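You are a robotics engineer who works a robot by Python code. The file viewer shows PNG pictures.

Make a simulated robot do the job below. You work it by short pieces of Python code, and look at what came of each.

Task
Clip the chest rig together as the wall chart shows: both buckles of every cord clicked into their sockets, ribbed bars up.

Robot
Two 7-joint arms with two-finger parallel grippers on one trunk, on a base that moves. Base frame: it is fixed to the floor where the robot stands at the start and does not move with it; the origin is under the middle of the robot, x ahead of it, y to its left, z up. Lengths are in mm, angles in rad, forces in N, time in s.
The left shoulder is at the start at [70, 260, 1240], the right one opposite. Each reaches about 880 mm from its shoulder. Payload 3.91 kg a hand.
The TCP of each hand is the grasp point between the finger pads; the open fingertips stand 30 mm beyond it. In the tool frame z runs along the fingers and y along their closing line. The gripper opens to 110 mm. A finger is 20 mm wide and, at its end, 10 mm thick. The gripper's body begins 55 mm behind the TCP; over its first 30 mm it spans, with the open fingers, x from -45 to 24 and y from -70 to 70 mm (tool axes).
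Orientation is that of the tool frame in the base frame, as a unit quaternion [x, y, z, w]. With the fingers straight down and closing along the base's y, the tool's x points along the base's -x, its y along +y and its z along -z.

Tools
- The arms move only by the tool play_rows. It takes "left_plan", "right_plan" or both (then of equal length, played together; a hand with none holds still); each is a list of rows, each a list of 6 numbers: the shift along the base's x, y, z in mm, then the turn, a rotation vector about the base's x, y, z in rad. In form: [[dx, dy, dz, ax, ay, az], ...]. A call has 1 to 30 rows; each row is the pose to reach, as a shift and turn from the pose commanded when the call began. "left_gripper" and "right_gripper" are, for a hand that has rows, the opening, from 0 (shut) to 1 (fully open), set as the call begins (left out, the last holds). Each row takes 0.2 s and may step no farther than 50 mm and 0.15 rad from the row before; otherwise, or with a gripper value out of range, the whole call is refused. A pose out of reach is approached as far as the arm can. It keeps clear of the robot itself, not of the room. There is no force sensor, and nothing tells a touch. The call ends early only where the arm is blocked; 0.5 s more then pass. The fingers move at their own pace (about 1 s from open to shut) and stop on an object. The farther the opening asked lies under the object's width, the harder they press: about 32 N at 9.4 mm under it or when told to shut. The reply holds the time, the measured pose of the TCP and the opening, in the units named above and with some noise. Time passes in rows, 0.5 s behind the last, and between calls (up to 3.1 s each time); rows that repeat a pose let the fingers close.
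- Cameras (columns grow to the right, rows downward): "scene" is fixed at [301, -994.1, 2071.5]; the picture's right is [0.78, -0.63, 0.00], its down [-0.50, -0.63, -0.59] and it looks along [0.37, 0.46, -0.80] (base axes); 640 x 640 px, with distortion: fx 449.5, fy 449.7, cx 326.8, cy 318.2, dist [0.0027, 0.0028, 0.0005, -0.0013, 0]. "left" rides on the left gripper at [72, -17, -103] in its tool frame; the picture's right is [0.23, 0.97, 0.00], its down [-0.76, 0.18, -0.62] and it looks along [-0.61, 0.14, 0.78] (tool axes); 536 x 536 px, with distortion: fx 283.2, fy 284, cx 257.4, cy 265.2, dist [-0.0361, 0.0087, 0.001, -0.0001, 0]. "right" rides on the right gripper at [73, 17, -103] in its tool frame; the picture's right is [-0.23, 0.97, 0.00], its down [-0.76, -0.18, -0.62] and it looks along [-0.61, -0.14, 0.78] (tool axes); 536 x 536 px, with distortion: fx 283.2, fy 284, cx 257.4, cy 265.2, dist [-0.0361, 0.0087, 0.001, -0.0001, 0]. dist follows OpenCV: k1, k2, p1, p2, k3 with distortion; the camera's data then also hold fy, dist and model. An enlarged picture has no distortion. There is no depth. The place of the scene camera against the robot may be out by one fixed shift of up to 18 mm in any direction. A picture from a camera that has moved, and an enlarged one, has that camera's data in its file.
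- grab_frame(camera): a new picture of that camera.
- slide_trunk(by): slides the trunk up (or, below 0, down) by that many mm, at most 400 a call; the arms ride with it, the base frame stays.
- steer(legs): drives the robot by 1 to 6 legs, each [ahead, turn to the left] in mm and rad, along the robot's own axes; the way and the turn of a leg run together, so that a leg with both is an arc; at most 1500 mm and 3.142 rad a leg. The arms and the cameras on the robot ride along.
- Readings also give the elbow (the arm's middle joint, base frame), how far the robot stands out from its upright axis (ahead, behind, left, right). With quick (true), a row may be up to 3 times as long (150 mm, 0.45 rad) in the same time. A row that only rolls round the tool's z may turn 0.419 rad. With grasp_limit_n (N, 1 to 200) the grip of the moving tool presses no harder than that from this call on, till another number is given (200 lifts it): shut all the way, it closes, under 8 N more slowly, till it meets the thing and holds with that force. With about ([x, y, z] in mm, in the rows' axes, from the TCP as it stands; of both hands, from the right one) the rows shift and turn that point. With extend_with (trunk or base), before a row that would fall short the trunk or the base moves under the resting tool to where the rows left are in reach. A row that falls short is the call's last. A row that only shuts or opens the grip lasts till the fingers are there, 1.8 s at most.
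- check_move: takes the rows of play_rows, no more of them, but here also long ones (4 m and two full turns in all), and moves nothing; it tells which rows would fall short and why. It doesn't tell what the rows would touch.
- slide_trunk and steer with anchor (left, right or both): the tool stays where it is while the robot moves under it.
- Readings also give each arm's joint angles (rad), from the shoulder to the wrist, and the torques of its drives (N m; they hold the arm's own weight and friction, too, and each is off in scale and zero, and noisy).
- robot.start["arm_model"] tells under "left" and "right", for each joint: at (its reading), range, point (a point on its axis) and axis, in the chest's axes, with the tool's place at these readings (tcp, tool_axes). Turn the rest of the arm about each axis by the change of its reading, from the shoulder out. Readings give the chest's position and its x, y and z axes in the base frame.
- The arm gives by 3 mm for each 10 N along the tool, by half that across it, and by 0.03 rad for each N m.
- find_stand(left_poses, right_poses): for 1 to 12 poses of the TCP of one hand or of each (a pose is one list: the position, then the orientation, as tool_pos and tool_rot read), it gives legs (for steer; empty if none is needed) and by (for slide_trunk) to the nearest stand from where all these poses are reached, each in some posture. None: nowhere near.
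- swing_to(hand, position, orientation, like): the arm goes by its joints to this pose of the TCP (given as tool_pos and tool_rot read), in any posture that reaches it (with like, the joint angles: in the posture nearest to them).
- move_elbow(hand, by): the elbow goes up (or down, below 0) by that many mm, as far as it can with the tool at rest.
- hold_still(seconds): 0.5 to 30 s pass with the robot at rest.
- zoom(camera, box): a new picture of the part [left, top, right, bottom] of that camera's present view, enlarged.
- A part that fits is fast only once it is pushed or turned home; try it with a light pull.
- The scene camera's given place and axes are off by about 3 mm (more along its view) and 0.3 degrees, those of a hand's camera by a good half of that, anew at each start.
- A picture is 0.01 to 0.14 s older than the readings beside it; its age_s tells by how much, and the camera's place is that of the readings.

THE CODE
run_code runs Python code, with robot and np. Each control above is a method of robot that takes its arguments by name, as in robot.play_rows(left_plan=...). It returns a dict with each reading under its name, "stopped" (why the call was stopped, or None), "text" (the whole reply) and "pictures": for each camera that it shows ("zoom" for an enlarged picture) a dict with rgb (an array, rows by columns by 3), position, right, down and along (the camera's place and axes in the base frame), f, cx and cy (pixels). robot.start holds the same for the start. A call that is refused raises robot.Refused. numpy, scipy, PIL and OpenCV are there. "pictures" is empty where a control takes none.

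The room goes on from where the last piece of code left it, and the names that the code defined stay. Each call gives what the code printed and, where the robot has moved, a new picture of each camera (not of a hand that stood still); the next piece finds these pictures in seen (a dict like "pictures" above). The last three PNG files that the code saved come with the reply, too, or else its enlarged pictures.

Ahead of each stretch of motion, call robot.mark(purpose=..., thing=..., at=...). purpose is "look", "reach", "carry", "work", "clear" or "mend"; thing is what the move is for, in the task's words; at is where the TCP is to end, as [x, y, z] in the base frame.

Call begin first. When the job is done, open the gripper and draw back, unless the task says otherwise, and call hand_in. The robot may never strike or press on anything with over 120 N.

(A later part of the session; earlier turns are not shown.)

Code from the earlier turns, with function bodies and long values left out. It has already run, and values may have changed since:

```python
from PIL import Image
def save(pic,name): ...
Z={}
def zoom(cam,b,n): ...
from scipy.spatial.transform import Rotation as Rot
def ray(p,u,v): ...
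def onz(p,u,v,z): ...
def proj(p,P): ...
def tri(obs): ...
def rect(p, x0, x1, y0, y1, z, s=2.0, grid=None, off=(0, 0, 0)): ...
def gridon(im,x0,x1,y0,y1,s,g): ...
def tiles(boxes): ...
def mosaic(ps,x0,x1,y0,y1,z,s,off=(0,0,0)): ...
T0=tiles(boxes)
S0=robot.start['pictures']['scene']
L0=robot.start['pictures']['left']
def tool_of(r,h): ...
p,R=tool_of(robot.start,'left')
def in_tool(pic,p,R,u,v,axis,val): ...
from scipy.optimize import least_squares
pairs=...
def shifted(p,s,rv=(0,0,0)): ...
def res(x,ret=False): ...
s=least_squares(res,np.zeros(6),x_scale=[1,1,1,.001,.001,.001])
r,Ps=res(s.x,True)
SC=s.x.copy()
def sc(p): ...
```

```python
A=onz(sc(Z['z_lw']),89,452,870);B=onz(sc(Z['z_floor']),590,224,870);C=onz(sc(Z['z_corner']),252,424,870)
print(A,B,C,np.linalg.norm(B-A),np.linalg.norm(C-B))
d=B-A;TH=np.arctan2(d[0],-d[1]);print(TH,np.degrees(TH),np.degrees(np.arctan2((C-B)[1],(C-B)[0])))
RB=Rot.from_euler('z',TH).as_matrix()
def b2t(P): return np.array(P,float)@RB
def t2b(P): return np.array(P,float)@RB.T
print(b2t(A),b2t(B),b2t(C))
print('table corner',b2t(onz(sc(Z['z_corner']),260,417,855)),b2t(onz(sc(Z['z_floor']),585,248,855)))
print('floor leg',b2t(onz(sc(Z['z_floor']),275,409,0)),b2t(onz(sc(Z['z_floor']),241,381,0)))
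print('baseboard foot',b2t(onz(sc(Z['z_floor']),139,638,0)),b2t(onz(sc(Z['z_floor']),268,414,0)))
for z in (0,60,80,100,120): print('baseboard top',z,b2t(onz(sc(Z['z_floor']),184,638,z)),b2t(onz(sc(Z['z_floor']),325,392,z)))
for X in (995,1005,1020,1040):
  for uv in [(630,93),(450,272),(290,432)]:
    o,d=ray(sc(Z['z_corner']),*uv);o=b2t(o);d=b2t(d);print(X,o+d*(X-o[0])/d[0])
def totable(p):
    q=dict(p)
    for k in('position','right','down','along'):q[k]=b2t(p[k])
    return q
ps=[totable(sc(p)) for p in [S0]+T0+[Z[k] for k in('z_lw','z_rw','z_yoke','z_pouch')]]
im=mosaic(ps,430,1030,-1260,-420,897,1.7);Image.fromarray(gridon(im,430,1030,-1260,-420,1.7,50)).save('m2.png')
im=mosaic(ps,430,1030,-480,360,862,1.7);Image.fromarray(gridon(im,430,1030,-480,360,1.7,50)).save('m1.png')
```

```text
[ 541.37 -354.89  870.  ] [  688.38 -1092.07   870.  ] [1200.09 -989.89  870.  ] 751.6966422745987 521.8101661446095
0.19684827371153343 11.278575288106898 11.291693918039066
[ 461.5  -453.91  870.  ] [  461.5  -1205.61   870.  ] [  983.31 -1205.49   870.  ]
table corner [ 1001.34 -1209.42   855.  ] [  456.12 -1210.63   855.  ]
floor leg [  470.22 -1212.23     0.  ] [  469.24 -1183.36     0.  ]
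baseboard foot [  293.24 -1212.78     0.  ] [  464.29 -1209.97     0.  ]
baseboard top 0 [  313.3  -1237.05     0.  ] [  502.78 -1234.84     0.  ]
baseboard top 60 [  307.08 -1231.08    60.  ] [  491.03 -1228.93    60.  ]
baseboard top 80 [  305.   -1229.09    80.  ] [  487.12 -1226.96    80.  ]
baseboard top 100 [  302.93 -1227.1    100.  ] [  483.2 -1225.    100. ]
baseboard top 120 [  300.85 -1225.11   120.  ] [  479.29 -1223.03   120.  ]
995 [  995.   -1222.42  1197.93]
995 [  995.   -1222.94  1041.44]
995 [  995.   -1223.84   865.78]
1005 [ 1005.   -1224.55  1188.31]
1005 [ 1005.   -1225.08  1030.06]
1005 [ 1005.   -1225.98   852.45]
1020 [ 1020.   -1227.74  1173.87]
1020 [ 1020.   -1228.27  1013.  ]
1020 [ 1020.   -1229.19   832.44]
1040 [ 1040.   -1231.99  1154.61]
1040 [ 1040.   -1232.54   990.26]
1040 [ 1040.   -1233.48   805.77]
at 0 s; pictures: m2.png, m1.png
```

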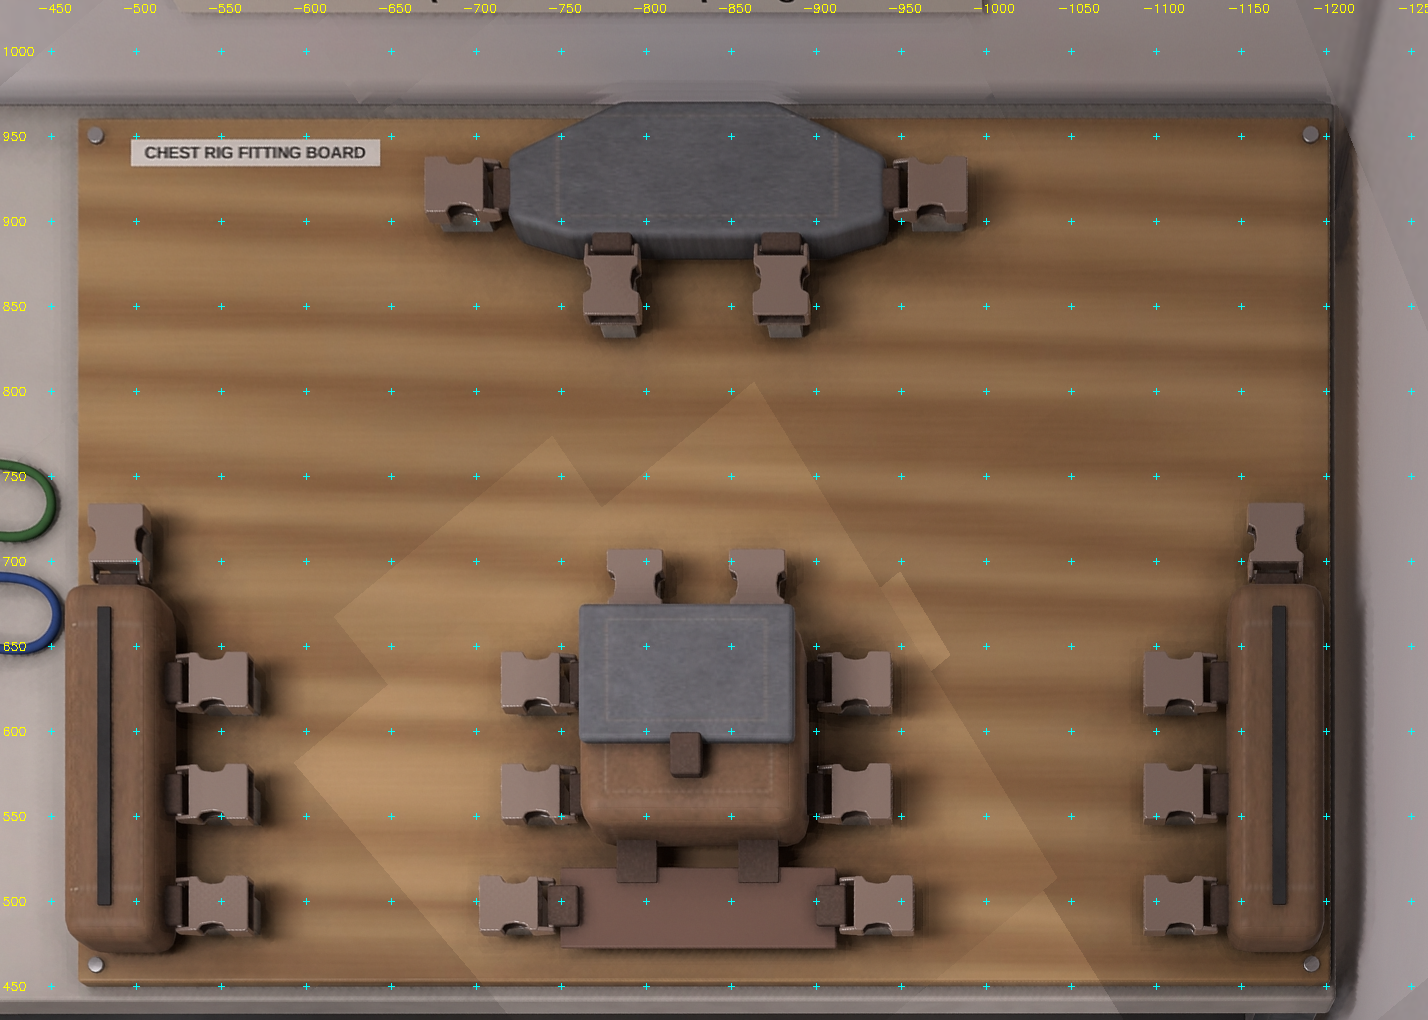

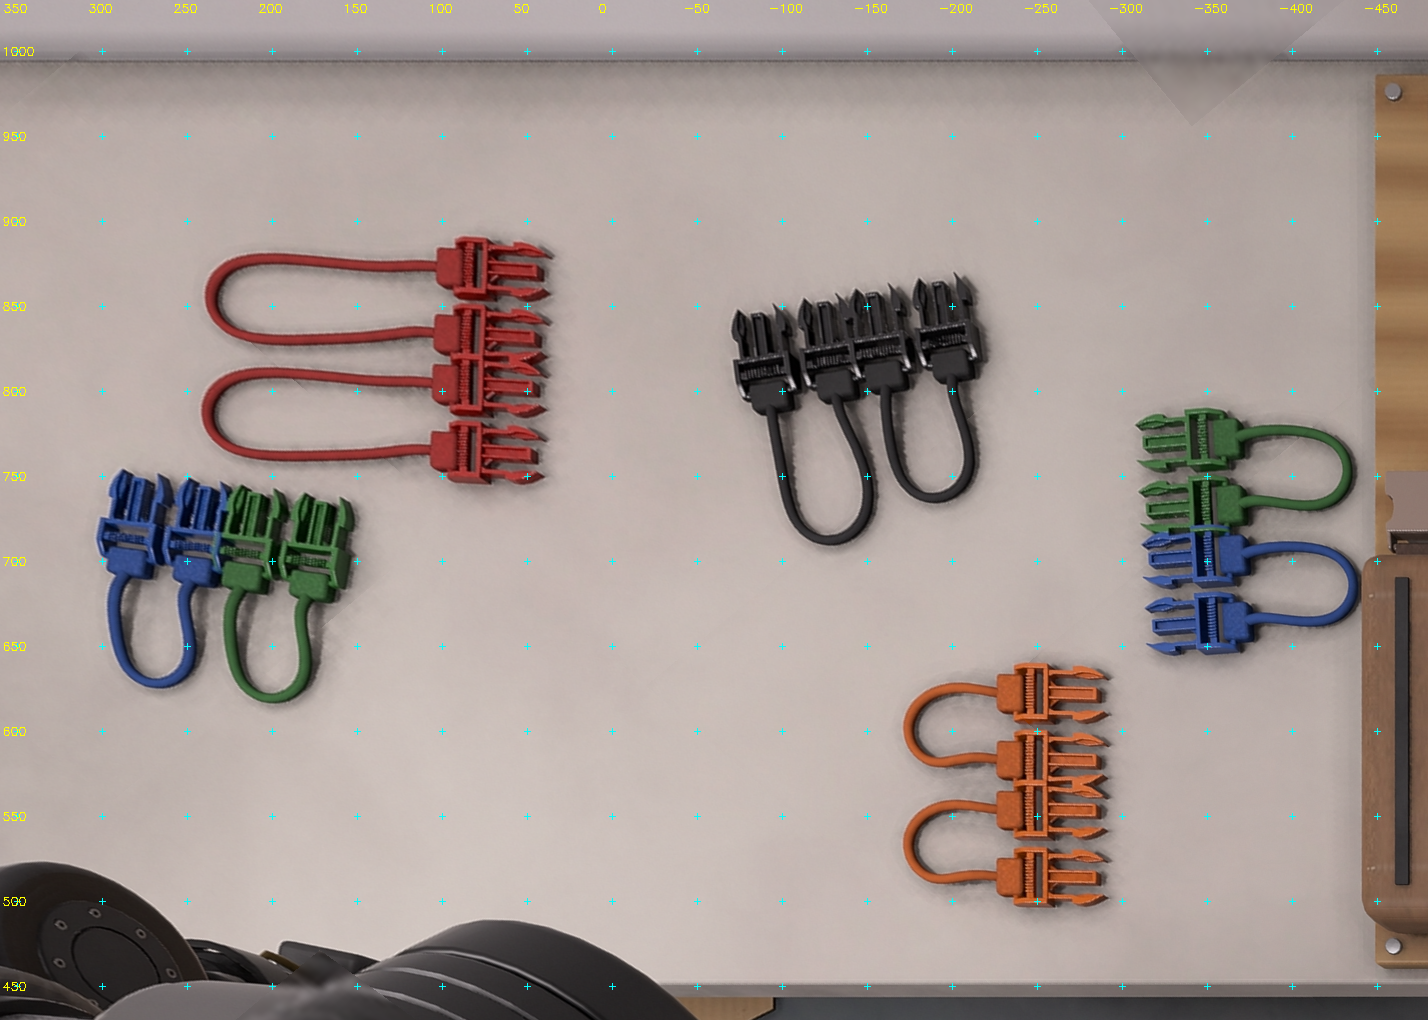

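```python
AM=robot.start['arm_model']
def mk(h):
    m=AM[h];return dict(at=np.array(m['at']),rng=np.array(m['range']),pt=np.array(m['point']),ax=np.array(m['axis'])/np.linalg.norm(m['axis'],axis=1)[:,None],tcp=np.array(m['tcp']),R=np.array(m['tool_axes']).T)
ML=mk('left');MR=mk('right')
def rodr(a,t):
    K=np.array([[0,-a[2],a[1]],[a[2],0,-a[0]],[-a[1],a[0],0]]);return np.eye(3)+np.sin(t)*K+(1-np.cos(t))*K@K
def fk(q,M=ML):
    R=np.eye(3);t=np.zeros(3);P=[];A=[]
    for i in range(7):
        P.append(R@M['pt'][i]+t);A.append(R@M['ax'][i])
        Ri=rodr(M['ax'][i],q[i]-M['at'][i]);ti=M['pt'][i]-Ri@M['pt'][i]
        t=R@ti+t;R=R@Ri
    return R@M['tcp']+t,R@M['R'],np.array(P),np.array(A)
def ik(p,Rt,q0,M=ML,it=100,mid=0.0):
    q=np.array(q0,float);lo=M['rng'][:,0]+.03;hi=M['rng'][:,1]-.03
    for k in range(it):
        x,R,P,A=fk(q,M);e=np.r_[(p-x)/300,Rot.from_matrix(Rt@R.T).as_rotvec()]
        J=np.vstack([np.cross(A,x-P).T/300,A.T]);w=np.ones(7)
        for _ in range(3):
            Jw=J*w;Ji=Jw.T@np.linalg.inv(Jw@Jw.T+1e-4*np.eye(6));dq=Ji@e
            if mid and k<it-15:
                c=(q-(lo+hi)/2)/((hi-lo)/2);dq+=w*((np.eye(7)-Ji@Jw)@(-mid*c**3))
            bad=((q+dq<lo)&(q<=lo+1e-6))|((q+dq>hi)&(q>=hi-1e-6))
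            if not (bad&(w>0)).any():break
            w[bad]=0
        dq*=min(1,.3/(abs(dq).max()+1e-9));q=np.clip(q+dq,lo,hi)
        if not mid and np.linalg.norm(e)<1e-4:break
    x,R,P,A=fk(q,M);return q,np.linalg.norm(p-x)+300*np.linalg.norm(Rot.from_matrix(Rt@R.T).as_rotvec())
def Rdown(yaw):  # tool x along yaw, fingers down
    c,s=np.cos(yaw),np.sin(yaw);return np.array([[c,s,0],[s,-c,0],[0,0,-1.]])
rng=np.random.default_rng(0)
def best(p,Rt,n=5,M=ML):
    out=[]
    for i in range(n):
        q0=M['at'].copy() if i==0 else M['at']+rng.normal(0,.5,7)
        q0[6]=rng.uniform(-2,2);q0=np.clip(q0,M['rng'][:,0],M['rng'][:,1])
        q,e=ik(p,Rt,q0,M,it=60,mid=.2)
        if e<1: out.append((np.min(np.minimum(q-M['rng'][:,0],M['rng'][:,1]-q)[:6]),q))
    return max(out,key=lambda a:a[0]) if out else None
# robot alongside, heading -Y', centre X'=130: rel x = ahead, rel y = X'-130
for zrel in (-340,-240):
  print('zrel',zrel)
  for X in (500,630,800,920):
    row=''
    for a in range(-450,750,100):
        b=best(np.array([a,X-130,zrel]),Rdown(np.pi/2),n=3)
        row+= ' %5s'%('-' if b is None else '%.2f'%b[0])
    print(X,row)
zoom('scene',[425,235,495,305],'z_cross');
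```

```text
zrel -340
500      -     -     -     -     -     -     -     -  0.08  0.03     -     -
630      -     -     -  0.11  0.09     -  0.04  0.18  0.33  0.13     -     -
800      -     -  0.03  0.32  0.52  0.47  0.56  0.70  0.48  0.08     -     -
920      -     -  0.22  0.33  0.47  0.60  0.68  0.64  0.13     -     -     -
zrel -240
500      -     -     -     -     -     -     -     -  0.07  0.14  0.03     -
630      -     -     -  0.03     -     -     -  0.07  0.32  0.30  0.12     -
800      -     -  0.03  0.07  0.11  0.22  0.36  0.49  0.52  0.36  0.05     -
920      -     -  0.25  0.27  0.32  0.40  0.50  0.59  0.50  0.07     -     -
at 0 s; pictures: z_cross.png
```

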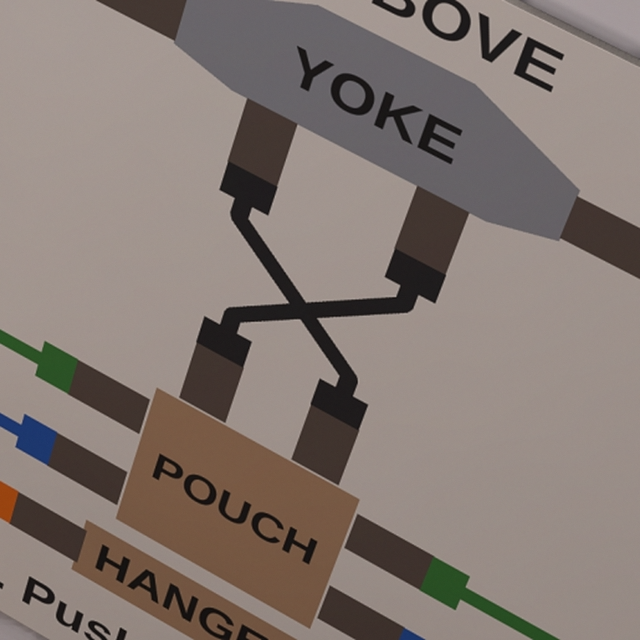

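```python
import time
t0=time.time()
def reachmap(zrel,xs,ys):
    print('zrel',zrel,'   cols x',list(xs))
    for y in ys:
        row=''
        for a in xs:
            b=best(np.array([a,y,zrel]),Rdown(np.pi/2),n=3)
            row+= ' %5s'%('-' if b is None else '%.2f'%b[0])
        print('%5d'%y,row)
for zrel in (-500,-420,-200):
    reachmap(zrel,range(-300,800,100),range(900,-101,-100))
print(time.time()-t0)
```

```text
zrel -500    cols x [-300, -200, -100, 0, 100, 200, 300, 400, 500, 600, 700]
  900      -     -     -     -     -     -     -     -     -     -     -
  800      -     -  0.10  0.81  1.04  0.72  0.44     -     -     -     -
  700   0.09  0.07  0.63  0.90  0.93  0.94  0.59  0.31     -     -     -
  600   0.19  0.42  0.65  0.66  0.64  0.73     -     -     -     -     -
  500   0.20  0.40  0.53  0.41  0.39  0.47     -  0.37     -     -     -
  400   0.16  0.32  0.35  0.23  0.21  0.29     -     -     -     -     -
  300   0.11  0.20  0.26  0.13     -     -     -  0.29  0.29     -     -
  200   0.08  0.09  0.07     -     -     -     -     -     -  0.19     -
  100   0.03  0.04     -  0.18  0.20     -     -     -     -  0.21     -
    0   0.03     -     -  0.03     -     -     -     -     -  0.15     -
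 -100      -     -     -     -     -     -  0.09     -     -     -     -
zrel -420    cols x [-300, -200, -100, 0, 100, 200, 300, 400, 500, 600, 700]
  900      -     -     -  0.33  0.42     -     -     -     -     -     -
  800      -  0.05  0.22  0.48  0.83  0.74  0.30     -     -     -     -
  700   0.05  0.32  0.67  0.74  0.72  0.82  0.41     -     -     -     -
  600   0.09  0.35  0.60  0.47  0.45  0.54  0.43     -  0.23     -     -
  500      -  0.26  0.33  0.20  0.18  0.26  0.05     -     -     -     -
  400      -  0.14  0.11     -     -  0.04     -     -     -     -     -
  300      -  0.22     -     -     -     -  0.15  0.23     -     -     -
  200      -     -     -     -     -     -     -     -     -     -     -
  100      -     -     -     -     -     -     -     -     -     -     -
    0      -     -     -     -     -     -     -     -     -     -     -
 -100      -     -     -     -     -     -     -     -  0.06     -     -
zrel -200    cols x [-300, -200, -100, 0, 100, 200, 300, 400, 500, 600, 700]
  900      -     -  0.44  0.62  0.64  0.62  0.18     -     -     -     -
  800   0.12  0.24  0.26  0.32  0.40  0.48  0.50  0.32     -     -     -
  700   0.03  0.03     -  0.13  0.25  0.38  0.46  0.40  0.22     -     -
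  600      -  0.04     -     -  0.16  0.29  0.44  0.40  0.23  0.03     -
  500      -     -  0.04     -     -     -  0.17  0.36  0.20  0.03     -
  400      -     -     -     -     -     -     -  0.24  0.11  0.03     -
  300      -     -     -     -     -     -     -  0.06  0.03     -     -
  200      -     -     -     -     -     -     -     -     -     -     -
  100      -     -     -     -     -     -     -     -     -     -     -
    0      -     -     -     -     -     -     -     -  0.27     -     -
 -100      -     -     -     -     -     -     -     -     -     -     -
44.95213842391968
at 0 s; pictures: none, as the robot has not moved
```

```python
MF=dict(ML);MF['rng']=ML['rng'].copy();MF['rng'][6]=[-30,30]
def margin(q): return np.min(np.minimum(q-ML['rng'][:,0],ML['rng'][:,1]-q)[:6])
def contmap(zrel,xs,ys,show='m'):
    xs=list(xs);ys=list(ys);Q={}
    q=ML['at'].copy();p0=ML['tcp'];st=(xs.index(200),ys.index(700));p1=np.array([200,700,zrel])
    for t in np.linspace(0,1,8): q,e=ik(p0+(p1-p0)*t,Rdown(np.pi),q,MF,it=25,mid=.2)
    Q[st]=q;todo=[st];done={st}
    while todo:
        c=todo.pop(0)
        for d in[(1,0),(-1,0),(0,1),(0,-1)]:
            n=(c[0]+d[0],c[1]+d[1])
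            if n in Q or not(0<=n[0]<len(xs) and 0<=n[1]<len(ys)):continue
            q,e=ik(np.array([xs[n[0]],ys[n[1]],zrel]),Rdown(np.pi),Q[c],MF,it=45,mid=.25)
            if e<1:Q[n]=q;todo.append(n)
    print('zrel',zrel,' x:',xs)
    for j,y in enumerate(ys):
        print('%5d'%y,''.join(' %5s'%('%.2f'%margin(Q[i,j]) if (i,j) in Q else '-') for i in range(len(xs))),' |q7',''.join(' %4s'%('%.1f'%Q[i,j][6] if (i,j) in Q else '-') for i in range(0,len(xs),2)))
    return Q
for z in(-520,-440,-350,-250,-100): Q=contmap(z,range(-300,800,100),range(900,-1,-100))
```

```text
zrel -520  x: [-300, -200, -100, 0, 100, 200, 300, 400, 500, 600, 700]
  900      -     -     -     -     -     -     -     -     -     -     -  |q7     -    -    -    -    -    -
  800      -  0.25  0.47  0.78  0.96  0.72  0.37     -     -     -     -  |q7     -  1.8  1.4  1.3    -    -
  700   0.07  0.36  0.62  0.83  0.98  0.92  0.57  0.43     -     -     -  |q7   1.6  1.7  1.6  1.3    -    -
  600   0.19  0.42  0.64  0.72  0.70  0.78  0.59  0.44  0.37     -     -  |q7   1.6  1.5  1.6  1.6  1.3    -
  500   0.22  0.41  0.59  0.46  0.45  0.53  0.52  0.41  0.35  0.21     -  |q7   1.3  1.2  1.6  1.9  1.7    -
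  400   0.19  0.34  0.42  0.29  0.27  0.36  0.40  0.36  0.33  0.35     -  |q7   1.0  0.9  1.7  2.2  2.0    -
  300   0.13  0.23  0.33  0.20  0.18  0.27  0.31  0.32  0.31  0.28     -  |q7   0.7  0.4  2.3  2.6  2.3    -
  200   0.07  0.12  0.13  0.13     -  0.20  0.26  0.29  0.29  0.24     -  |q7   0.5 -0.1    -  3.0  2.5    -
  100   0.04  0.07  0.08  0.15  0.03  0.16  0.23  0.27  0.26  0.31     -  |q7   0.3 -0.4  4.3  3.3  2.6    -
    0   0.05  0.07  0.11  0.07     -  0.13  0.20  0.23  0.21  0.13     -  |q7   0.3 -0.4    -  3.4  2.5    -
zrel -440  x: [-300, -200, -100, 0, 100, 200, 300, 400, 500, 600, 700]
  900      -     -     -  0.20  0.32     -     -     -     -     -     -  |q7     -    -  1.5    -    -    -
  800      -  0.03  0.49  0.85  0.87  0.73  0.38  0.06     -     -     -  |q7     -  2.0  1.5  1.0    -    -
  700   0.03  0.33  0.65  0.80  0.77  0.86  0.45  0.28  0.22     -     -  |q7   1.9  1.6  1.6  1.4  1.6    -
  600   0.12  0.38  0.64  0.52  0.50  0.58  0.46  0.31  0.28     -     -  |q7   1.5  1.4  1.6  1.7  1.5    -
  500   0.11  0.32  0.38  0.25  0.23  0.31  0.35  0.28  0.27  0.26     -  |q7   1.2  1.1  1.7  2.1  1.9    -
  400   0.05  0.19  0.17  0.04  0.03  0.10  0.24  0.25  0.26  0.23     -  |q7   0.9  0.7  1.9  2.5  2.2    -
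  300   0.03  0.03  0.03     -     -     -  0.21  0.25  0.27  0.24     -  |q7   0.6  0.0    -  3.0  2.5    -
  200      -     -     -     -     -     -  0.22  0.26  0.27  0.23     -  |q7     -    -    -  3.4  2.7    -
  100      -     -     -     -     -  0.14  0.25  0.27  0.27  0.21     -  |q7     -    -    -  3.6  2.9    -
    0      -     -     -     -     -  0.06  0.23  0.25  0.23  0.11     -  |q7     -    -    -  3.6  2.9    -
zrel -350  x: [-300, -200, -100, 0, 100, 200, 300, 400, 500, 600, 700]
  900      -     -  0.09  0.15  0.67     -     -     -     -     -     -  |q7     -  1.8  1.2    -    -    -
  800      -  0.03  0.35  0.69  0.66  0.77  0.28     -     -     -     -  |q7     -  2.0  1.5  1.6    -    -
  700      -  0.14  0.47  0.57  0.55  0.66  0.46  0.15     -     -     -  |q7     -  1.6  1.6  1.6    -    -
  600      -  0.14  0.48  0.35  0.33  0.41  0.50  0.24     -     -     -  |q7     -  1.3  1.6  1.9    -    -
  500      -  0.05  0.18  0.05  0.03  0.12  0.31  0.18  0.03     -     -  |q7     -  0.9  1.7  2.3  2.4    -
  400      -     -     -     -     -     -  0.11  0.06     -     -     -  |q7     -    -    -  2.7    -    -
  300      -     -     -     -     -     -     -     -     -     -     -  |q7     -    -    -    -    -    -
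  200      -     -     -     -     -     -     -     -     -     -     -  |q7     -    -    -    -    -    -
  100      -     -     -     -     -     -     -     -     -     -     -  |q7     -    -    -    -    -    -
    0      -     -     -     -     -     -     -     -     -     -     -  |q7     -    -    -    -    -    -
zrel -250  x: [-300, -200, -100, 0, 100, 200, 300, 400, 500, 600, 700]
  900      -     -  0.28  0.68  0.72  0.57     -     -     -     -     -  |q7     -  0.9  1.1    -    -    -
  800   0.04  0.28  0.33  0.40  0.47  0.57  0.58  0.20     -     -     -  |q7   0.4  1.0  1.3  1.5    -    -
  700   0.03  0.07  0.19  0.24  0.33  0.46  0.55  0.46  0.13     -     -  |q7   0.5  1.1  1.5  1.7  2.0    -
  600      -  0.05  0.22  0.16  0.22  0.31  0.49  0.45  0.26     -     -  |q7     -  1.1  1.6  2.0  2.1    -
  500      -     -  0.07     -     -     -  0.19  0.39  0.22  0.03     -  |q7     -  0.9    -  2.3  2.3    -
  400      -     -     -     -     -     -     -  0.25  0.11     -     -  |q7     -    -    -    -  2.6    -
  300      -     -     -     -     -     -     -  0.04  0.03     -     -  |q7     -    -    -    -  2.8    -
  200      -     -     -     -     -     -     -     -     -     -     -  |q7     -    -    -    -    -    -
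  100      -     -     -     -     -     -     -     -     -     -     -  |q7     -    -    -    -    -    -
    0      -     -     -     -     -     -     -     -     -     -     -  |q7     -    -    -    -    -    -
zrel -100  x: [-300, -200, -100, 0, 100, 200, 300, 400, 500, 600, 700]
  900      -     -  0.52  0.50  0.49  0.48  0.36     -     -     -     -  |q7     -  0.9  1.1  2.0    -    -
  800   0.15  0.20  0.16  0.19  0.25  0.31  0.32  0.26     -     -     -  |q7   0.5  0.8  1.2  1.5    -    -
  700   0.03  0.03  0.03  0.03  0.10  0.21  0.28  0.24  0.11     -     -  |q7   0.9  1.3  1.4  1.6  1.9    -
  600      -     -  0.03  0.03  0.03  0.18  0.27  0.25  0.12     -     -  |q7     -  1.2  1.6  1.9  2.0    -
  500      -     -     -     -     -     -  0.22  0.24  0.11     -     -  |q7     -    -    -  2.3  2.2    -
  400      -     -     -     -     -     -     -  0.19  0.05     -     -  |q7     -    -    -    -  2.5    -
  300      -     -     -     -     -     -     -  0.06  0.03     -     -  |q7     -    -    -    -  2.7    -
  200      -     -     -     -     -     -     -     -     -     -     -  |q7     -    -    -    -    -    -
  100      -     -     -     -     -     -     -     -     -     -     -  |q7     -    -    -    -    -    -
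    0      -     -     -     -     -     -     -     -     -     -     -  |q7     -    -    -    -    -    -
at 0 s; pictures: none, as the robot has not moved
```

```python
zoom('left',[85,160,175,250],'zf_l');
zoom('left',[335,210,425,300],'zf_r');
r=robot.grab_frame(camera='left');print(r['text']);print(r.keys())
```

```text
taken
dict_keys(['stopped', 'text', 'taken', 'pictures'])
at 0 s; pictures: zf_l.png, zf_r.png
```

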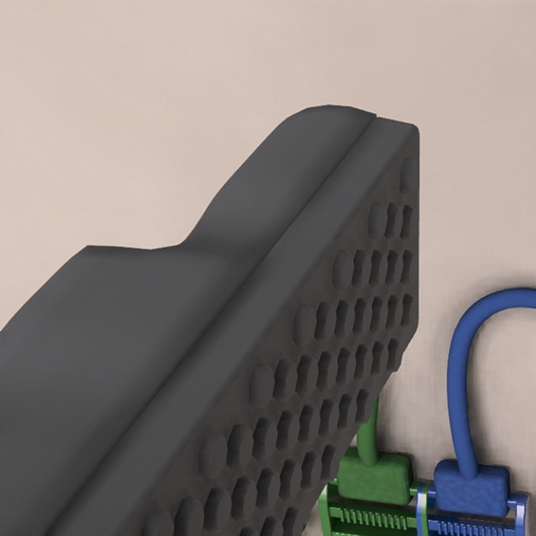

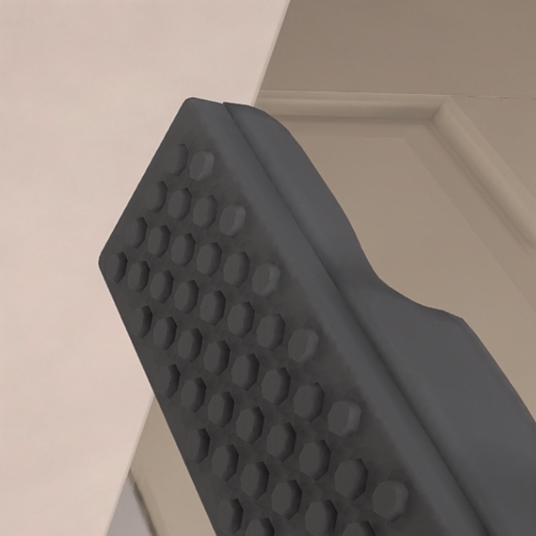

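```python
p,R=tool_of(robot.start,'left')
for n,uv in [('zf_l',(420,124)),('zf_l',(419,328)),('zf_r',(188,96)),('zf_r',(98,263))]:
    print(n,uv,in_tool(Z[n],p,R,*uv,2,30))
q=Z['zf_l'];print(R.T@(q['position']-p),R.T@q['right'],R.T@q['down'],R.T@q['along'])
print({k:v for k,v in q.items() if k!='rgb'})
print({k:v for k,v in r['pictures']['left'].items() if k!='rgb'})
r=robot.check_move(left_plan=[[0,100,-100,0,0,0],[-300,200,-280,0,0,-1.0]]);print(r['text']);print({k:v for k,v in r.items() if k!='text'})
```

```text
zf_l (420, 124) [ 10.53 -52.58  30.  ]
zf_l (419, 328) [ -9.12 -52.48  30.  ]
zf_r (188, 96) [10.78 59.71 30.  ]
zf_r (98, 263) [-8.93 59.9  30.  ]
[  73.57  -16.15 -103.2 ] [0.23 0.97 0.  ] [-0.76  0.18 -0.62] [-0.61  0.14  0.78]
{'position': array([ 316.9,  474.7, 1284.6]), 'right': array([-0.23,  0.97, -0.  ]), 'down': array([0.76, 0.18, 0.62]), 'along': array([ 0.61,  0.14, -0.78]), 'f': 1636.8, 'cx': 1013.9, 'cy': 620.9, 'age_s': 0.043}
{'position': array([ 316.9,  474.7, 1284.6]), 'right': array([-0.23,  0.97, -0.  ]), 'down': array([0.76, 0.18, 0.62]), 'along': array([ 0.61,  0.14, -0.78]), 'f': 283.2, 'cx': 257.4, 'cy': 265.2, 'fy': 284.0, 'dist': array([-0.04,  0.01,  0.  , -0.  ,  0.  ]), 'model': 'radial', 'age_s': 0.043}
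every row is in reach
{'stopped': None, 'every row is in reach': '', 'pictures': {}}
at 0 s; pictures: scene
```

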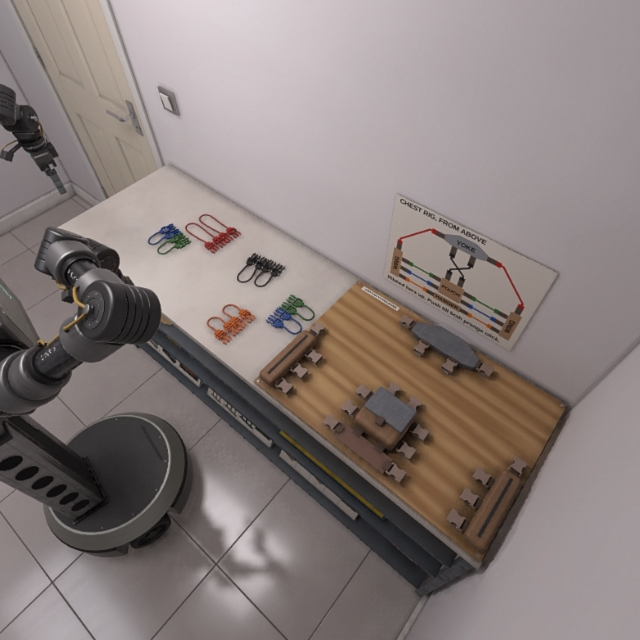

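```python
from scipy.interpolate import CubicSpline, PchipInterpolator
ST={'r':robot.start}
def upd(r):
    if 'left_tool_pos' in r: ST['r']=r
    return r
def cur():
    p,R=tool_of(ST['r'],'left');return b2t(p),RB.T@R
def yaw_of(R): return np.degrees(np.arctan2(R[1,0],R[0,0]))
def base():
    x,y,h=ST['r']['robot x, y, heading'];P=b2t([x,y,0]);return P[0],P[1],np.degrees(h-TH)
def show(tag=''):
    r=ST['r'];p,R=cur()
    print(tag,'t=%.1f'%r['clock'],'tcp',p,'yaw %.2f'%yaw_of(R),'z-axis',np.round(R[:,2],3).tolist(),'w',r['left_grip_width'],'stop',r['stopped'])
    print('   q',r['left_joint angles'],'tau',r['left_joint torques'],'base',np.array(base()),'chest z',r['chest position'][2])
def mark(purpose,thing,at): robot.mark(purpose=purpose,thing=thing,at=[float(v) for v in t2b(at)])
mark('reach','orange cord buckle',[622,-228,886])
r=upd(robot.slide_trunk(by=165));show()
r=upd(robot.steer(legs=[[206.8,-1.374],[231,0]]));show();print(r['text'])
```

```text
t=2.6 tcp [ 481.03  406.67 1345.4 ] yaw 168.61 z-axis [0.0, 0.0, -1.0] w 110.0 stop None
   q [-0.225, 2.229, 0.33, 1.986, -1.319, 0.595, 2.251] tau [16.31, 12.37, 6.71, -4.95, -0.21, 0.28, -0.01] base [ -1.06  -1.73 -11.28] chest z 1403.2
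 t=8.4 tcp [ 593.33 -782.96 1346.1 ] yaw 88.54 z-axis [0.0, 0.0, -1.0] w 110.0 stop None
   q [-0.227, 2.231, 0.33, 1.984, -1.319, 0.597, 2.25] tau [15.57, 12.13, 6.55, -4.6, -0.18, 0.2, -0.02] base [ 109.97 -379.64  -91.32] chest z 1404.0
clock: 8.4
left_tool_pos: [735.0, -651.8, 1346.1]
left_tool_rot: [0.644, 0.765, 0.0, 0.0]
left_grip_width: 110.0
left_joint angles: [-0.227, 2.231, 0.33, 1.984, -1.319, 0.597, 2.25]
left_joint torques: [15.57, 12.13, 6.55, -4.6, -0.18, 0.2, -0.02]
left_elbow: [754.1, -405.5, 1631.6]
right_tool_pos: [62.9, -719.4, 1355.7]
right_tool_rot: [0.644, 0.765, 0.0, 0.001]
right_grip_width: 110.1
right_joint angles: [2.309, 0.553, -1.581, 2.412, -1.311, 0.691, -2.761]
right_joint torques: [14.53, -2.14, 6.44, -4.07, -0.1, 0.05, 0.07]
right_elbow: [-185.4, -745.0, 1631.4]
trunk travel left (down, up): [-914.0, 26.0]
robot x, y, heading: [182.1, -350.8, -1.397]
stands out: [445.0, 284.0, 637.0, 494.0]
chest position: [184.2, -351.0, 1404.0]
chest axes: [[0.1724, -0.985, -0.0003], [0.985, 0.1724, -0.0003], [0.0004, -0.0002, 1.0]]
at 8 s; pictures: scene, right, left
```

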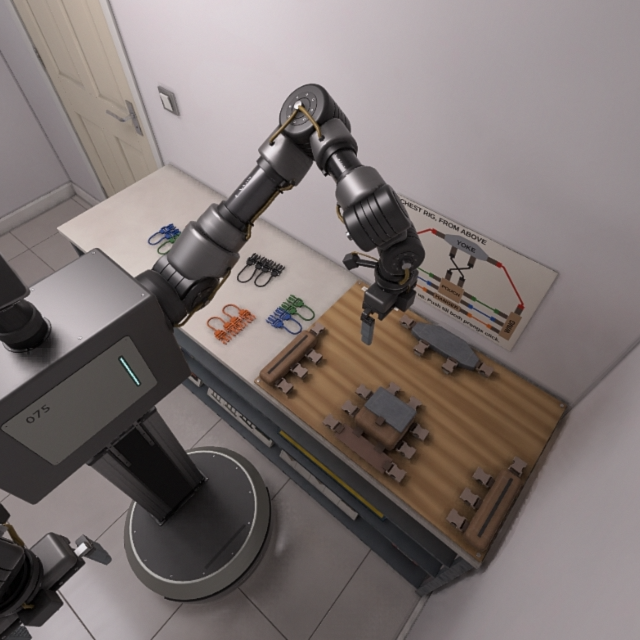

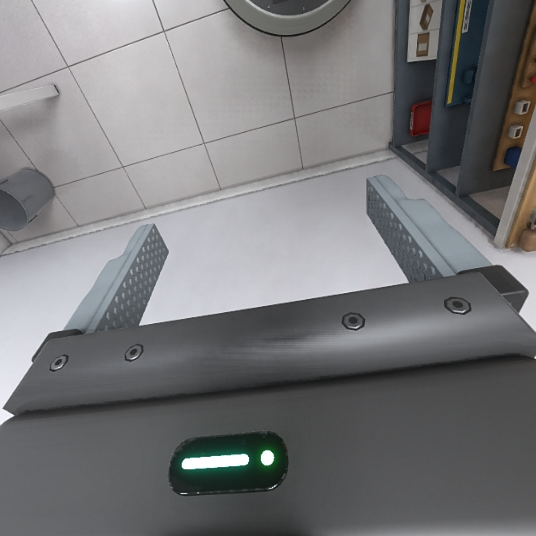

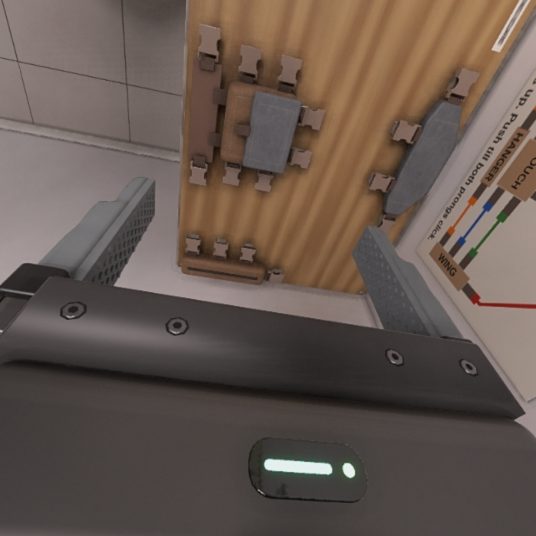

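```python
def zoomT(cam,b,n=None,sv=True):
    p=robot.zoom(camera=cam,box=[int(round(v)) for v in b])['pictures']['zoom']
    p=dict(p);p['tool']=cur();p['w']=ST['r']['left_grip_width']
    if n:
        Z[n]=p
        if sv: save(p,n+'.png')
    return p
zoomT('left',[180,10,270,100],'a1');zoomT('left',[250,40,340,130],'a2');zoomT('left',[170,210,290,330],'a3')
zoomT('left',[360,110,450,200],'a4',False);zoomT('left',[410,50,500,140],'a5',False);zoomT('left',[180,130,270,220],'a6',False);zoomT('left',[240,110,330,200],'a7',False)
zoomT('scene',[325,250,435,360],'a8',False)
for k in range(5):
    q=robot.grab_frame(camera='left')['pictures']['left'];print(q['position'])
```

```text
[ 705.6 -582.3 1449.8]
[ 705.6 -582.3 1449.8]
[ 705.6 -582.3 1449.8]
[ 705.6 -582.3 1449.8]
[ 705.6 -582.3 1449.8]
at 8 s; pictures: a1.png, a2.png, a3.png
```

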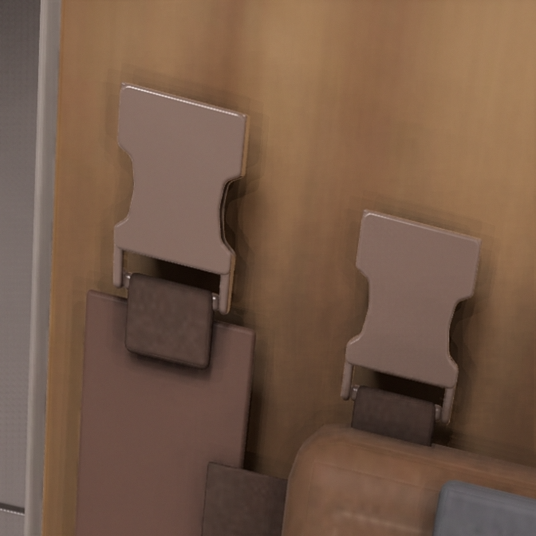

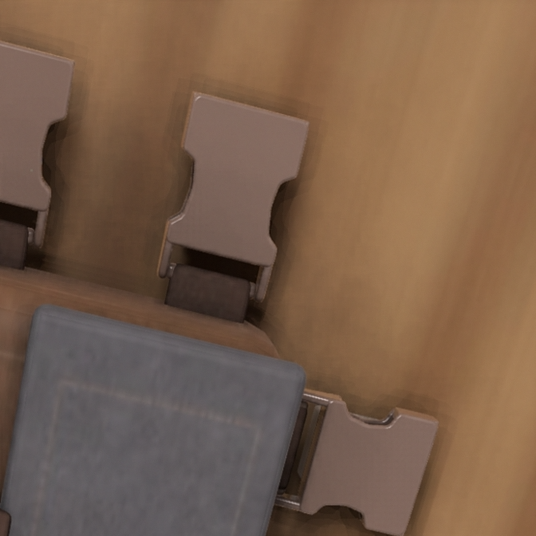

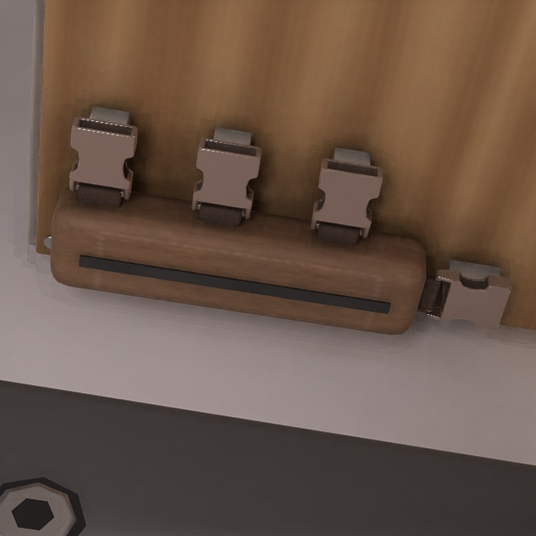

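```python
def view(ps,x0,x1,y0,y1,z,s,g=10,name=None):
    if not isinstance(ps,list):ps=[ps]
    im=gridon(mosaic([totable(p) for p in ps],x0,x1,y0,y1,z,s),x0,x1,y0,y1,s,g)
    if name:Image.fromarray(im).save(name)
    return im
a=view([Z['a2'],Z['a1']],470,720,-790,-690,897,4,20)
b=view([sc(Z['z_pouch'])],470,720,-790,-690,897,4,20)
c=view([Z['a3']],470,720,-1180,-1080,897,4,20)
d=view([sc(Z['z_rw'])],470,720,-1180,-1080,897,4,20)
Image.fromarray(np.hstack([a,b,c,d])).save('m1.png')
save(Z['a8'],'a8.png')
```

```text
at 8 s; pictures: m1.png, a8.png
```

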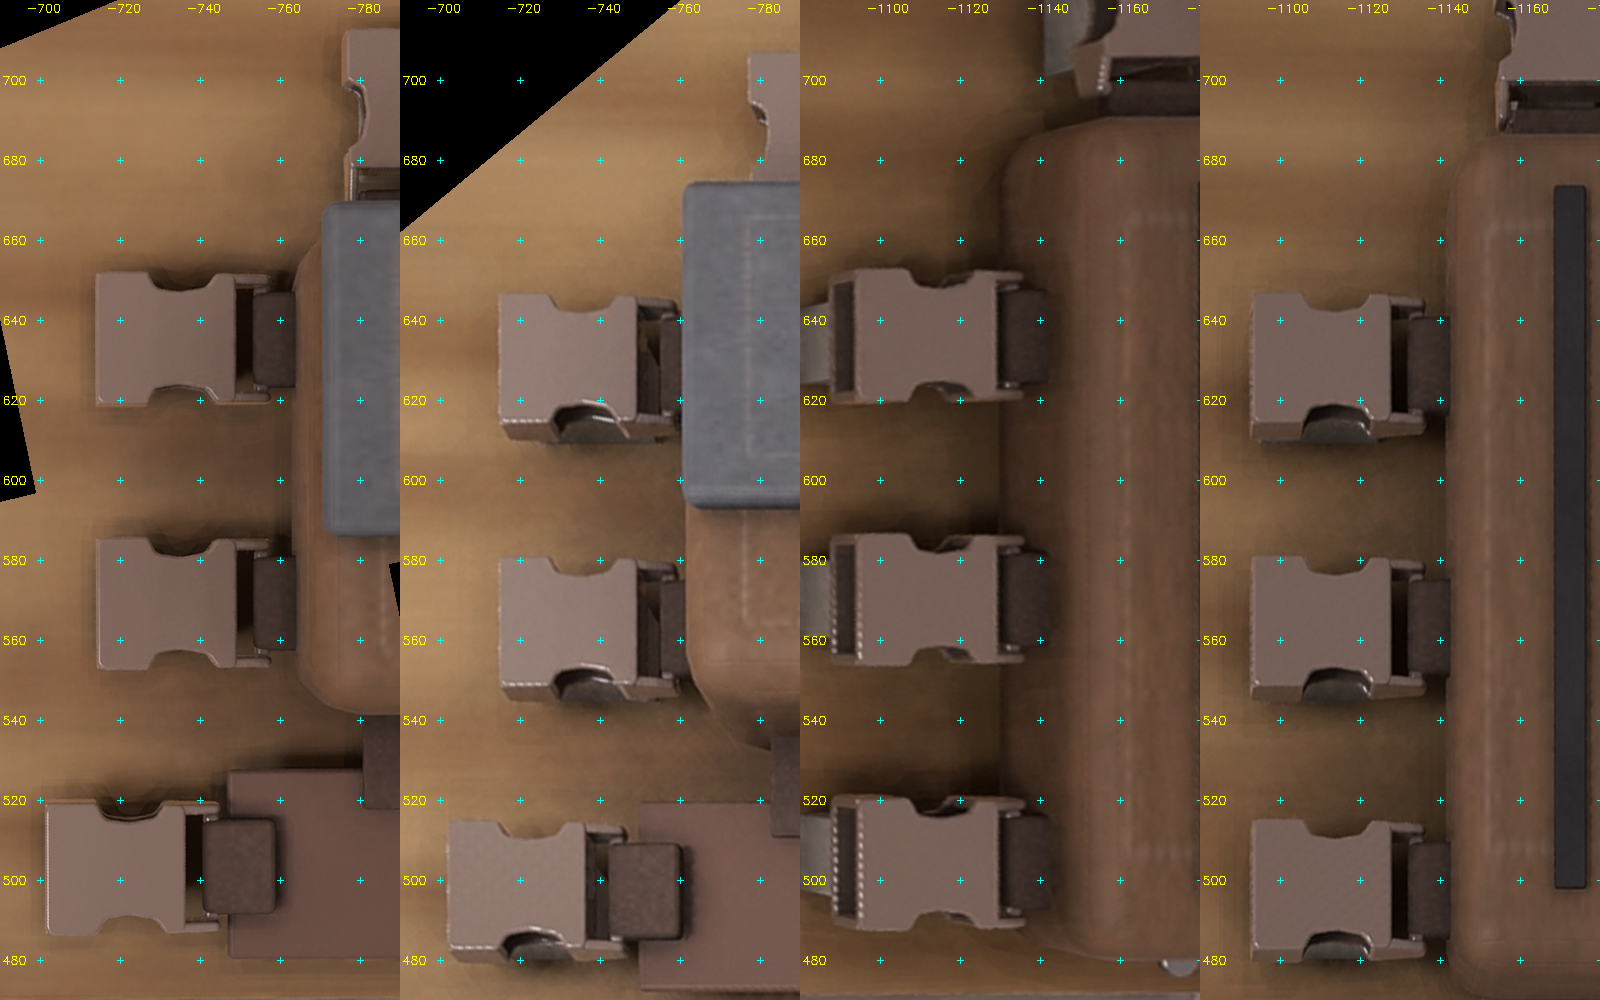

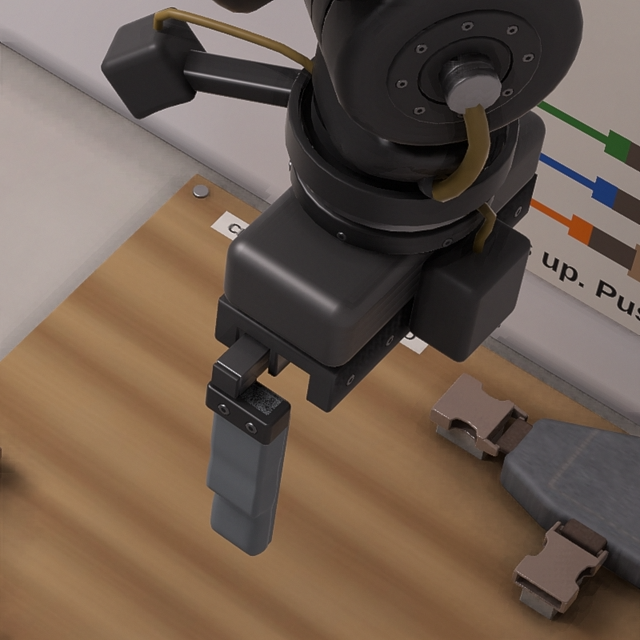

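```python
def Rpose(yaw,roll=0,pitch=0):
    # tool x along yaw (deg), fingers down; roll about tool x, pitch about tool y (deg)
    return Rdown(np.radians(yaw))@Rot.from_euler('xy',[roll,pitch],degrees=True).as_matrix()
def decomp(R):
    # inverse of Rpose
    a=Rot.from_matrix(R@np.eye(3)).as_matrix()
    M=a@np.diag([1,-1,-1.])
    y,p,r=Rot.from_matrix(M).as_euler('ZYX',degrees=True)
    return y,r,-p
def plan(wps,v=42,w=0.135,acc=4,nmin=2,start=None):
    # wps: list of (pos, dyaw_total_or_abs, roll, pitch); yaw is absolute and unwrapped against ST['yaw']
    p0,R0=cur() if start is None else start
    y0,r0,t0=decomp(R0);y0+=360*round((ST['yaw']-y0)/360)
    K=np.array([np.r_[p0,y0,r0,t0]]+[np.r_[w_[0],(list(w_[1:])+[0,0])[:3]] for w_ in wps],float)
    def dist(D): return np.maximum(np.linalg.norm(D[:,:3],axis=1)/v,np.radians(np.linalg.norm(D[:,3:],axis=1))/w)
    d=dist(np.diff(K,axis=0))+1e-6;u=np.r_[0,np.cumsum(d)]
    f=PchipInterpolator(u,K);U=np.linspace(0,u[-1],600);D=f(U);s=np.r_[0,np.cumsum(dist(np.diff(D,axis=0))+1e-9)]
    n=nmin
    while True:
        k=np.arange(n)+.5;sp=np.minimum(1,np.minimum(k,n-k)/acc+.1)
        if sp.sum()>=s[-1]:break
        n+=1
    S=np.cumsum(sp)/sp.sum()*s[-1];Pn=f(np.interp(S,s,U));Pn[-1]=K[-1]
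    return Pn,p0,R0
def torows(Pn,p0,R0):
    rows=[];prev=np.zeros(3)
    for P in Pn:
        rv=Rot.from_matrix(Rpose(*P[3:])@R0.T).as_rotvec();a=np.linalg.norm(rv)
        if a>1e-6:
            rv=min([rv*(a+2*np.pi*k)/a for k in(-1,0,1)],key=lambda c:np.linalg.norm(c-prev))
        prev=rv;rows.append([float(x) for x in np.r_[t2b(P[:3]-p0),t2b(rv)]])
    return rows
def check(wps,**k):
    Pn,p0,R0=plan(wps,**k);rows=torows(Pn,p0,R0)
    idx=np.unique(np.round(np.linspace(0,len(rows)-1,min(30,len(rows)))).astype(int))
    t=robot.check_move(left_plan=[rows[i] for i in idx])['text'];return len(rows),t
def go(wps,grip=None,lim=None,tag='',chk=True,quiet=False,**k):
    if chk:
        n,t=check(wps,**k)
        if 'every row is in reach' not in t: raise Exception('%d rows: %s'%(n,t))
    Pn,p0,R0=plan(wps,**k)
    nch=int(np.ceil(len(Pn)/30))
    for c in np.array_split(np.arange(len(Pn)),nch):
        kw={}
        if grip is not None: kw['left_gripper']=grip/110
        if lim is not None: kw['grasp_limit_n']=lim
        r=upd(robot.play_rows(left_plan=torows(Pn[c],p0,R0),**kw))
        ST['yaw']=Pn[c[-1]][3]
        if r['stopped']: print(r['text']);break
        p0,R0=Pn[c[-1]][:3],Rpose(*Pn[c[-1]][3:])
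    ST['aim']=Pn[-1]
    if not quiet: show(tag)
    return r
ST['yaw']=88.5
print(decomp(Rpose(30,5,7)))
W=[([700,-630,1200],45),([750,-430,1075],-15),([665,-260,1005],-70),([622,-224,965],-90)]
print(check(W))
```

```text
(np.float64(29.999999999999993), np.float64(5.000000000000003), np.float64(6.999999999999997))
(27, 'left hand would fall short: row 25, 26, 27 (row 25: joint 2, 3 at its end (1 is at the shoulder); short by 18.0 mm and 0.087 rad; another posture of the arm reaches the last pose; with extend_with the robot looks for a place from which the rows are in reach)')
at 8 s; pictures: scene
```

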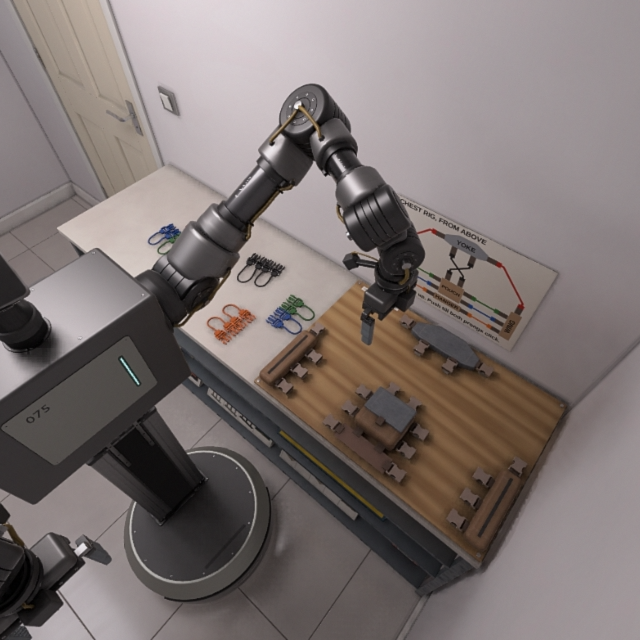

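```python
def postures(p,Rt,M=MF,n=60):
    S=[]
    for i in range(n):
        q0=rng.uniform(ML['rng'][:,0],ML['rng'][:,1]);q,e=ik(p,Rt,q0,M,it=60,mid=.25)
        if e<1:
            q[6]=(q[6]+np.pi)%(2*np.pi)-np.pi
            if not any(np.abs(q-s).max()<.5 for s in S):S.append(q)
    return sorted(S,key=lambda q:-margin(q))
for p in [(-150,510,-518),(250,400,-490),(250,600,-490),(250,600,-250),(100,800,-490),(450,450,-490),(-150,700,-260)]:
    print(p)
    for q in postures(np.array(p),Rdown(np.pi),n=30)[:5]: print('   m %.2f'%margin(q),q,'elbow',fk(q)[2][3].round())
```

```text
(-150, 510, -518)
   m 0.64 [ 2.32  1.82  1.68  1.82  0.77 -0.35  1.21] elbow [-19. 619. -88.]
   m 0.51 [-0.64  1.32 -1.69  1.81  0.82 -0.37  1.24] elbow [ -7. 619. -97.]
   m 0.15 [-0.16 -0.09  1.96  1.83  0.67 -1.86 -2.61] elbow [  -1.  255. -373.]
   m 0.07 [ 2.89  1.86  0.93  1.8   0.97 -0.42  1.3 ] elbow [  19.  615. -124.]
   m 0.03 [-1.12  0.08  1.09  1.77 -1.22 -0.52  0.29] elbow [-262.  316. -176.]
(250, 400, -490)
   m 0.34 [ 0.64  1.22 -1.45  2.17 -1.03 -0.66  2.31] elbow [ 167.  605. -126.]
   m 0.25 [ 1.27 -0.05  2.31  2.17  1.07 -0.66  2.66] elbow [ 426.  262. -132.]
   m 0.09 [-0.36  0.17  0.18  2.18  0.7  -1.92 -0.78] elbow [ -33.  331. -358.]
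(250, 600, -490)
   m 0.74 [ 0.35  1.5  -1.21  1.73 -0.73 -0.18  1.7 ] elbow [ 99. 635. -48.]
   m 0.67 [-0.12  1.47 -0.68  1.72 -0.79 -0.21  1.67] elbow [ 87. 635. -58.]
   m 0.35 [ 1.26  0.42  2.19  1.68  1.12 -0.34  2.6 ] elbow [ 383.  437. -120.]
   m 0.11 [ 0.08  0.11  1.11  1.76 -0.06 -1.9  -1.06] elbow [ 112.  330. -371.]
(250, 600, -250)
   m 0.39 [2.04 0.42 1.84 2.12 0.96 0.14 2.19] elbow [371. 441. 144.]
   m 0.38 [ 0.06  2.13 -0.76  2.13 -0.72  0.16  1.96] elbow [ 81. 592. 184.]
(100, 800, -490)
   m 1.01 [-0.13  1.55 -1.29  1.11 -0.17  0.44  1.49] elbow [ 74. 638. -37.]
   m 0.38 [-0.77  1.21  0.34  0.89 -1.05  0.08  0.71] elbow [   4.  617. -110.]
   m 0.35 [ 0.07  0.61  1.36  1.03  0.67 -1.66 -2.06] elbow [  97.  501. -292.]
   m 0.34 [ 0.02  0.59  1.61  1.07 -0.48 -1.67 -1.13] elbow [  75.  496. -297.]
   m 0.27 [ 2.69  1.59  2.19  1.1  -0.19  0.44  1.48] elbow [ 72. 638. -37.]
(450, 450, -490)
   m 0.33 [ 1.02  0.99 -1.52  1.52 -1.13 -0.27  2.03] elbow [ 270.  559. -122.]
   m 0.29 [ 1.31 -0.11  2.02  1.53  1.08 -0.24 -2.98] elbow [ 432.  245. -112.]
   m 0.14 [ 0.23  0.08  0.52  1.62 -0.15 -1.87 -0.38] elbow [ 182.  306. -360.]
   m 0.13 [ 0.2   0.18  0.27  1.61  0.42 -1.88 -0.7 ] elbow [ 171.  337. -357.]
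(-150, 700, -260)
   m 0.25 [ 0.51  2.29 -2.32  1.73  0.1   0.46  1.15] elbow [-62. 559. 193.]
   m 0.10 [ 0.84  2.46 -2.09  1.71 -0.5   0.42  0.9 ] elbow [-148.  518.  174.]
   m 0.03 [2.39 1.43 0.89 1.58 1.44 0.1  1.66] elbow [ 75. 638.  35.]
   m 0.03 [-0.14  1.87 -2.54  1.64  1.09  0.27  1.55] elbow [ 58. 626.  99.]
at 8 s; pictures: none, as the robot has not moved
```

```python
tests={
 'low first':[([650,-720,1150],60),([680,-600,1020],10),([660,-380,975],-50),([622,-224,965],-90),([622,-224,886],-90)],
 'low first2':[([620,-740,1100],60),([630,-620,1000],10),([625,-400,975],-50),([622,-224,965],-90),([622,-224,886],-90)],
 'out':[([750,-650,1200],45),([830,-500,1050],-15),([760,-330,980],-70),([622,-224,965],-90),([622,-224,886],-90)],
 'mid':[([680,-660,1180],50),([700,-520,1040],0),([670,-350,985],-55),([622,-224,965],-90),([622,-224,886],-90)],
}
for k,W in tests.items(): print(k,check(W))
for k in('low first','mid'):
    W=tests[k]+[([622,-224,920],-90),([740,-300,1050],-100),([780,-500,1115],-130),([720,-640,1115],-160),([600,-640,960],-160),([500,-640,920],-90),([500,-682,916],-90)]
    print(k,check(W))
```

```text
low first (30, 'every row is in reach')
low first2 (31, 'every row is in reach')
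out (31, 'every row is in reach')
mid (29, 'every row is in reach')
low first (60, 'left hand would fall short: row 25, 26, 27, 28, 29, 30 (row 25: joint 1 at its end (1 is at the shoulder); short by 44.0 mm and 0.227 rad; another posture of the arm reaches the last pose; with extend_with the robot looks for a place from which the rows are in reach)')
mid (59, 'left hand would fall short: row 25, 26, 27, 28, 29, 30 (row 25: joint 1 at its end (1 is at the shoulder); short by 45.0 mm and 0.227 rad; another posture of the arm reaches the last pose; with extend_with the robot looks for a place from which the rows are in reach)')
at 8 s; pictures: scene
```

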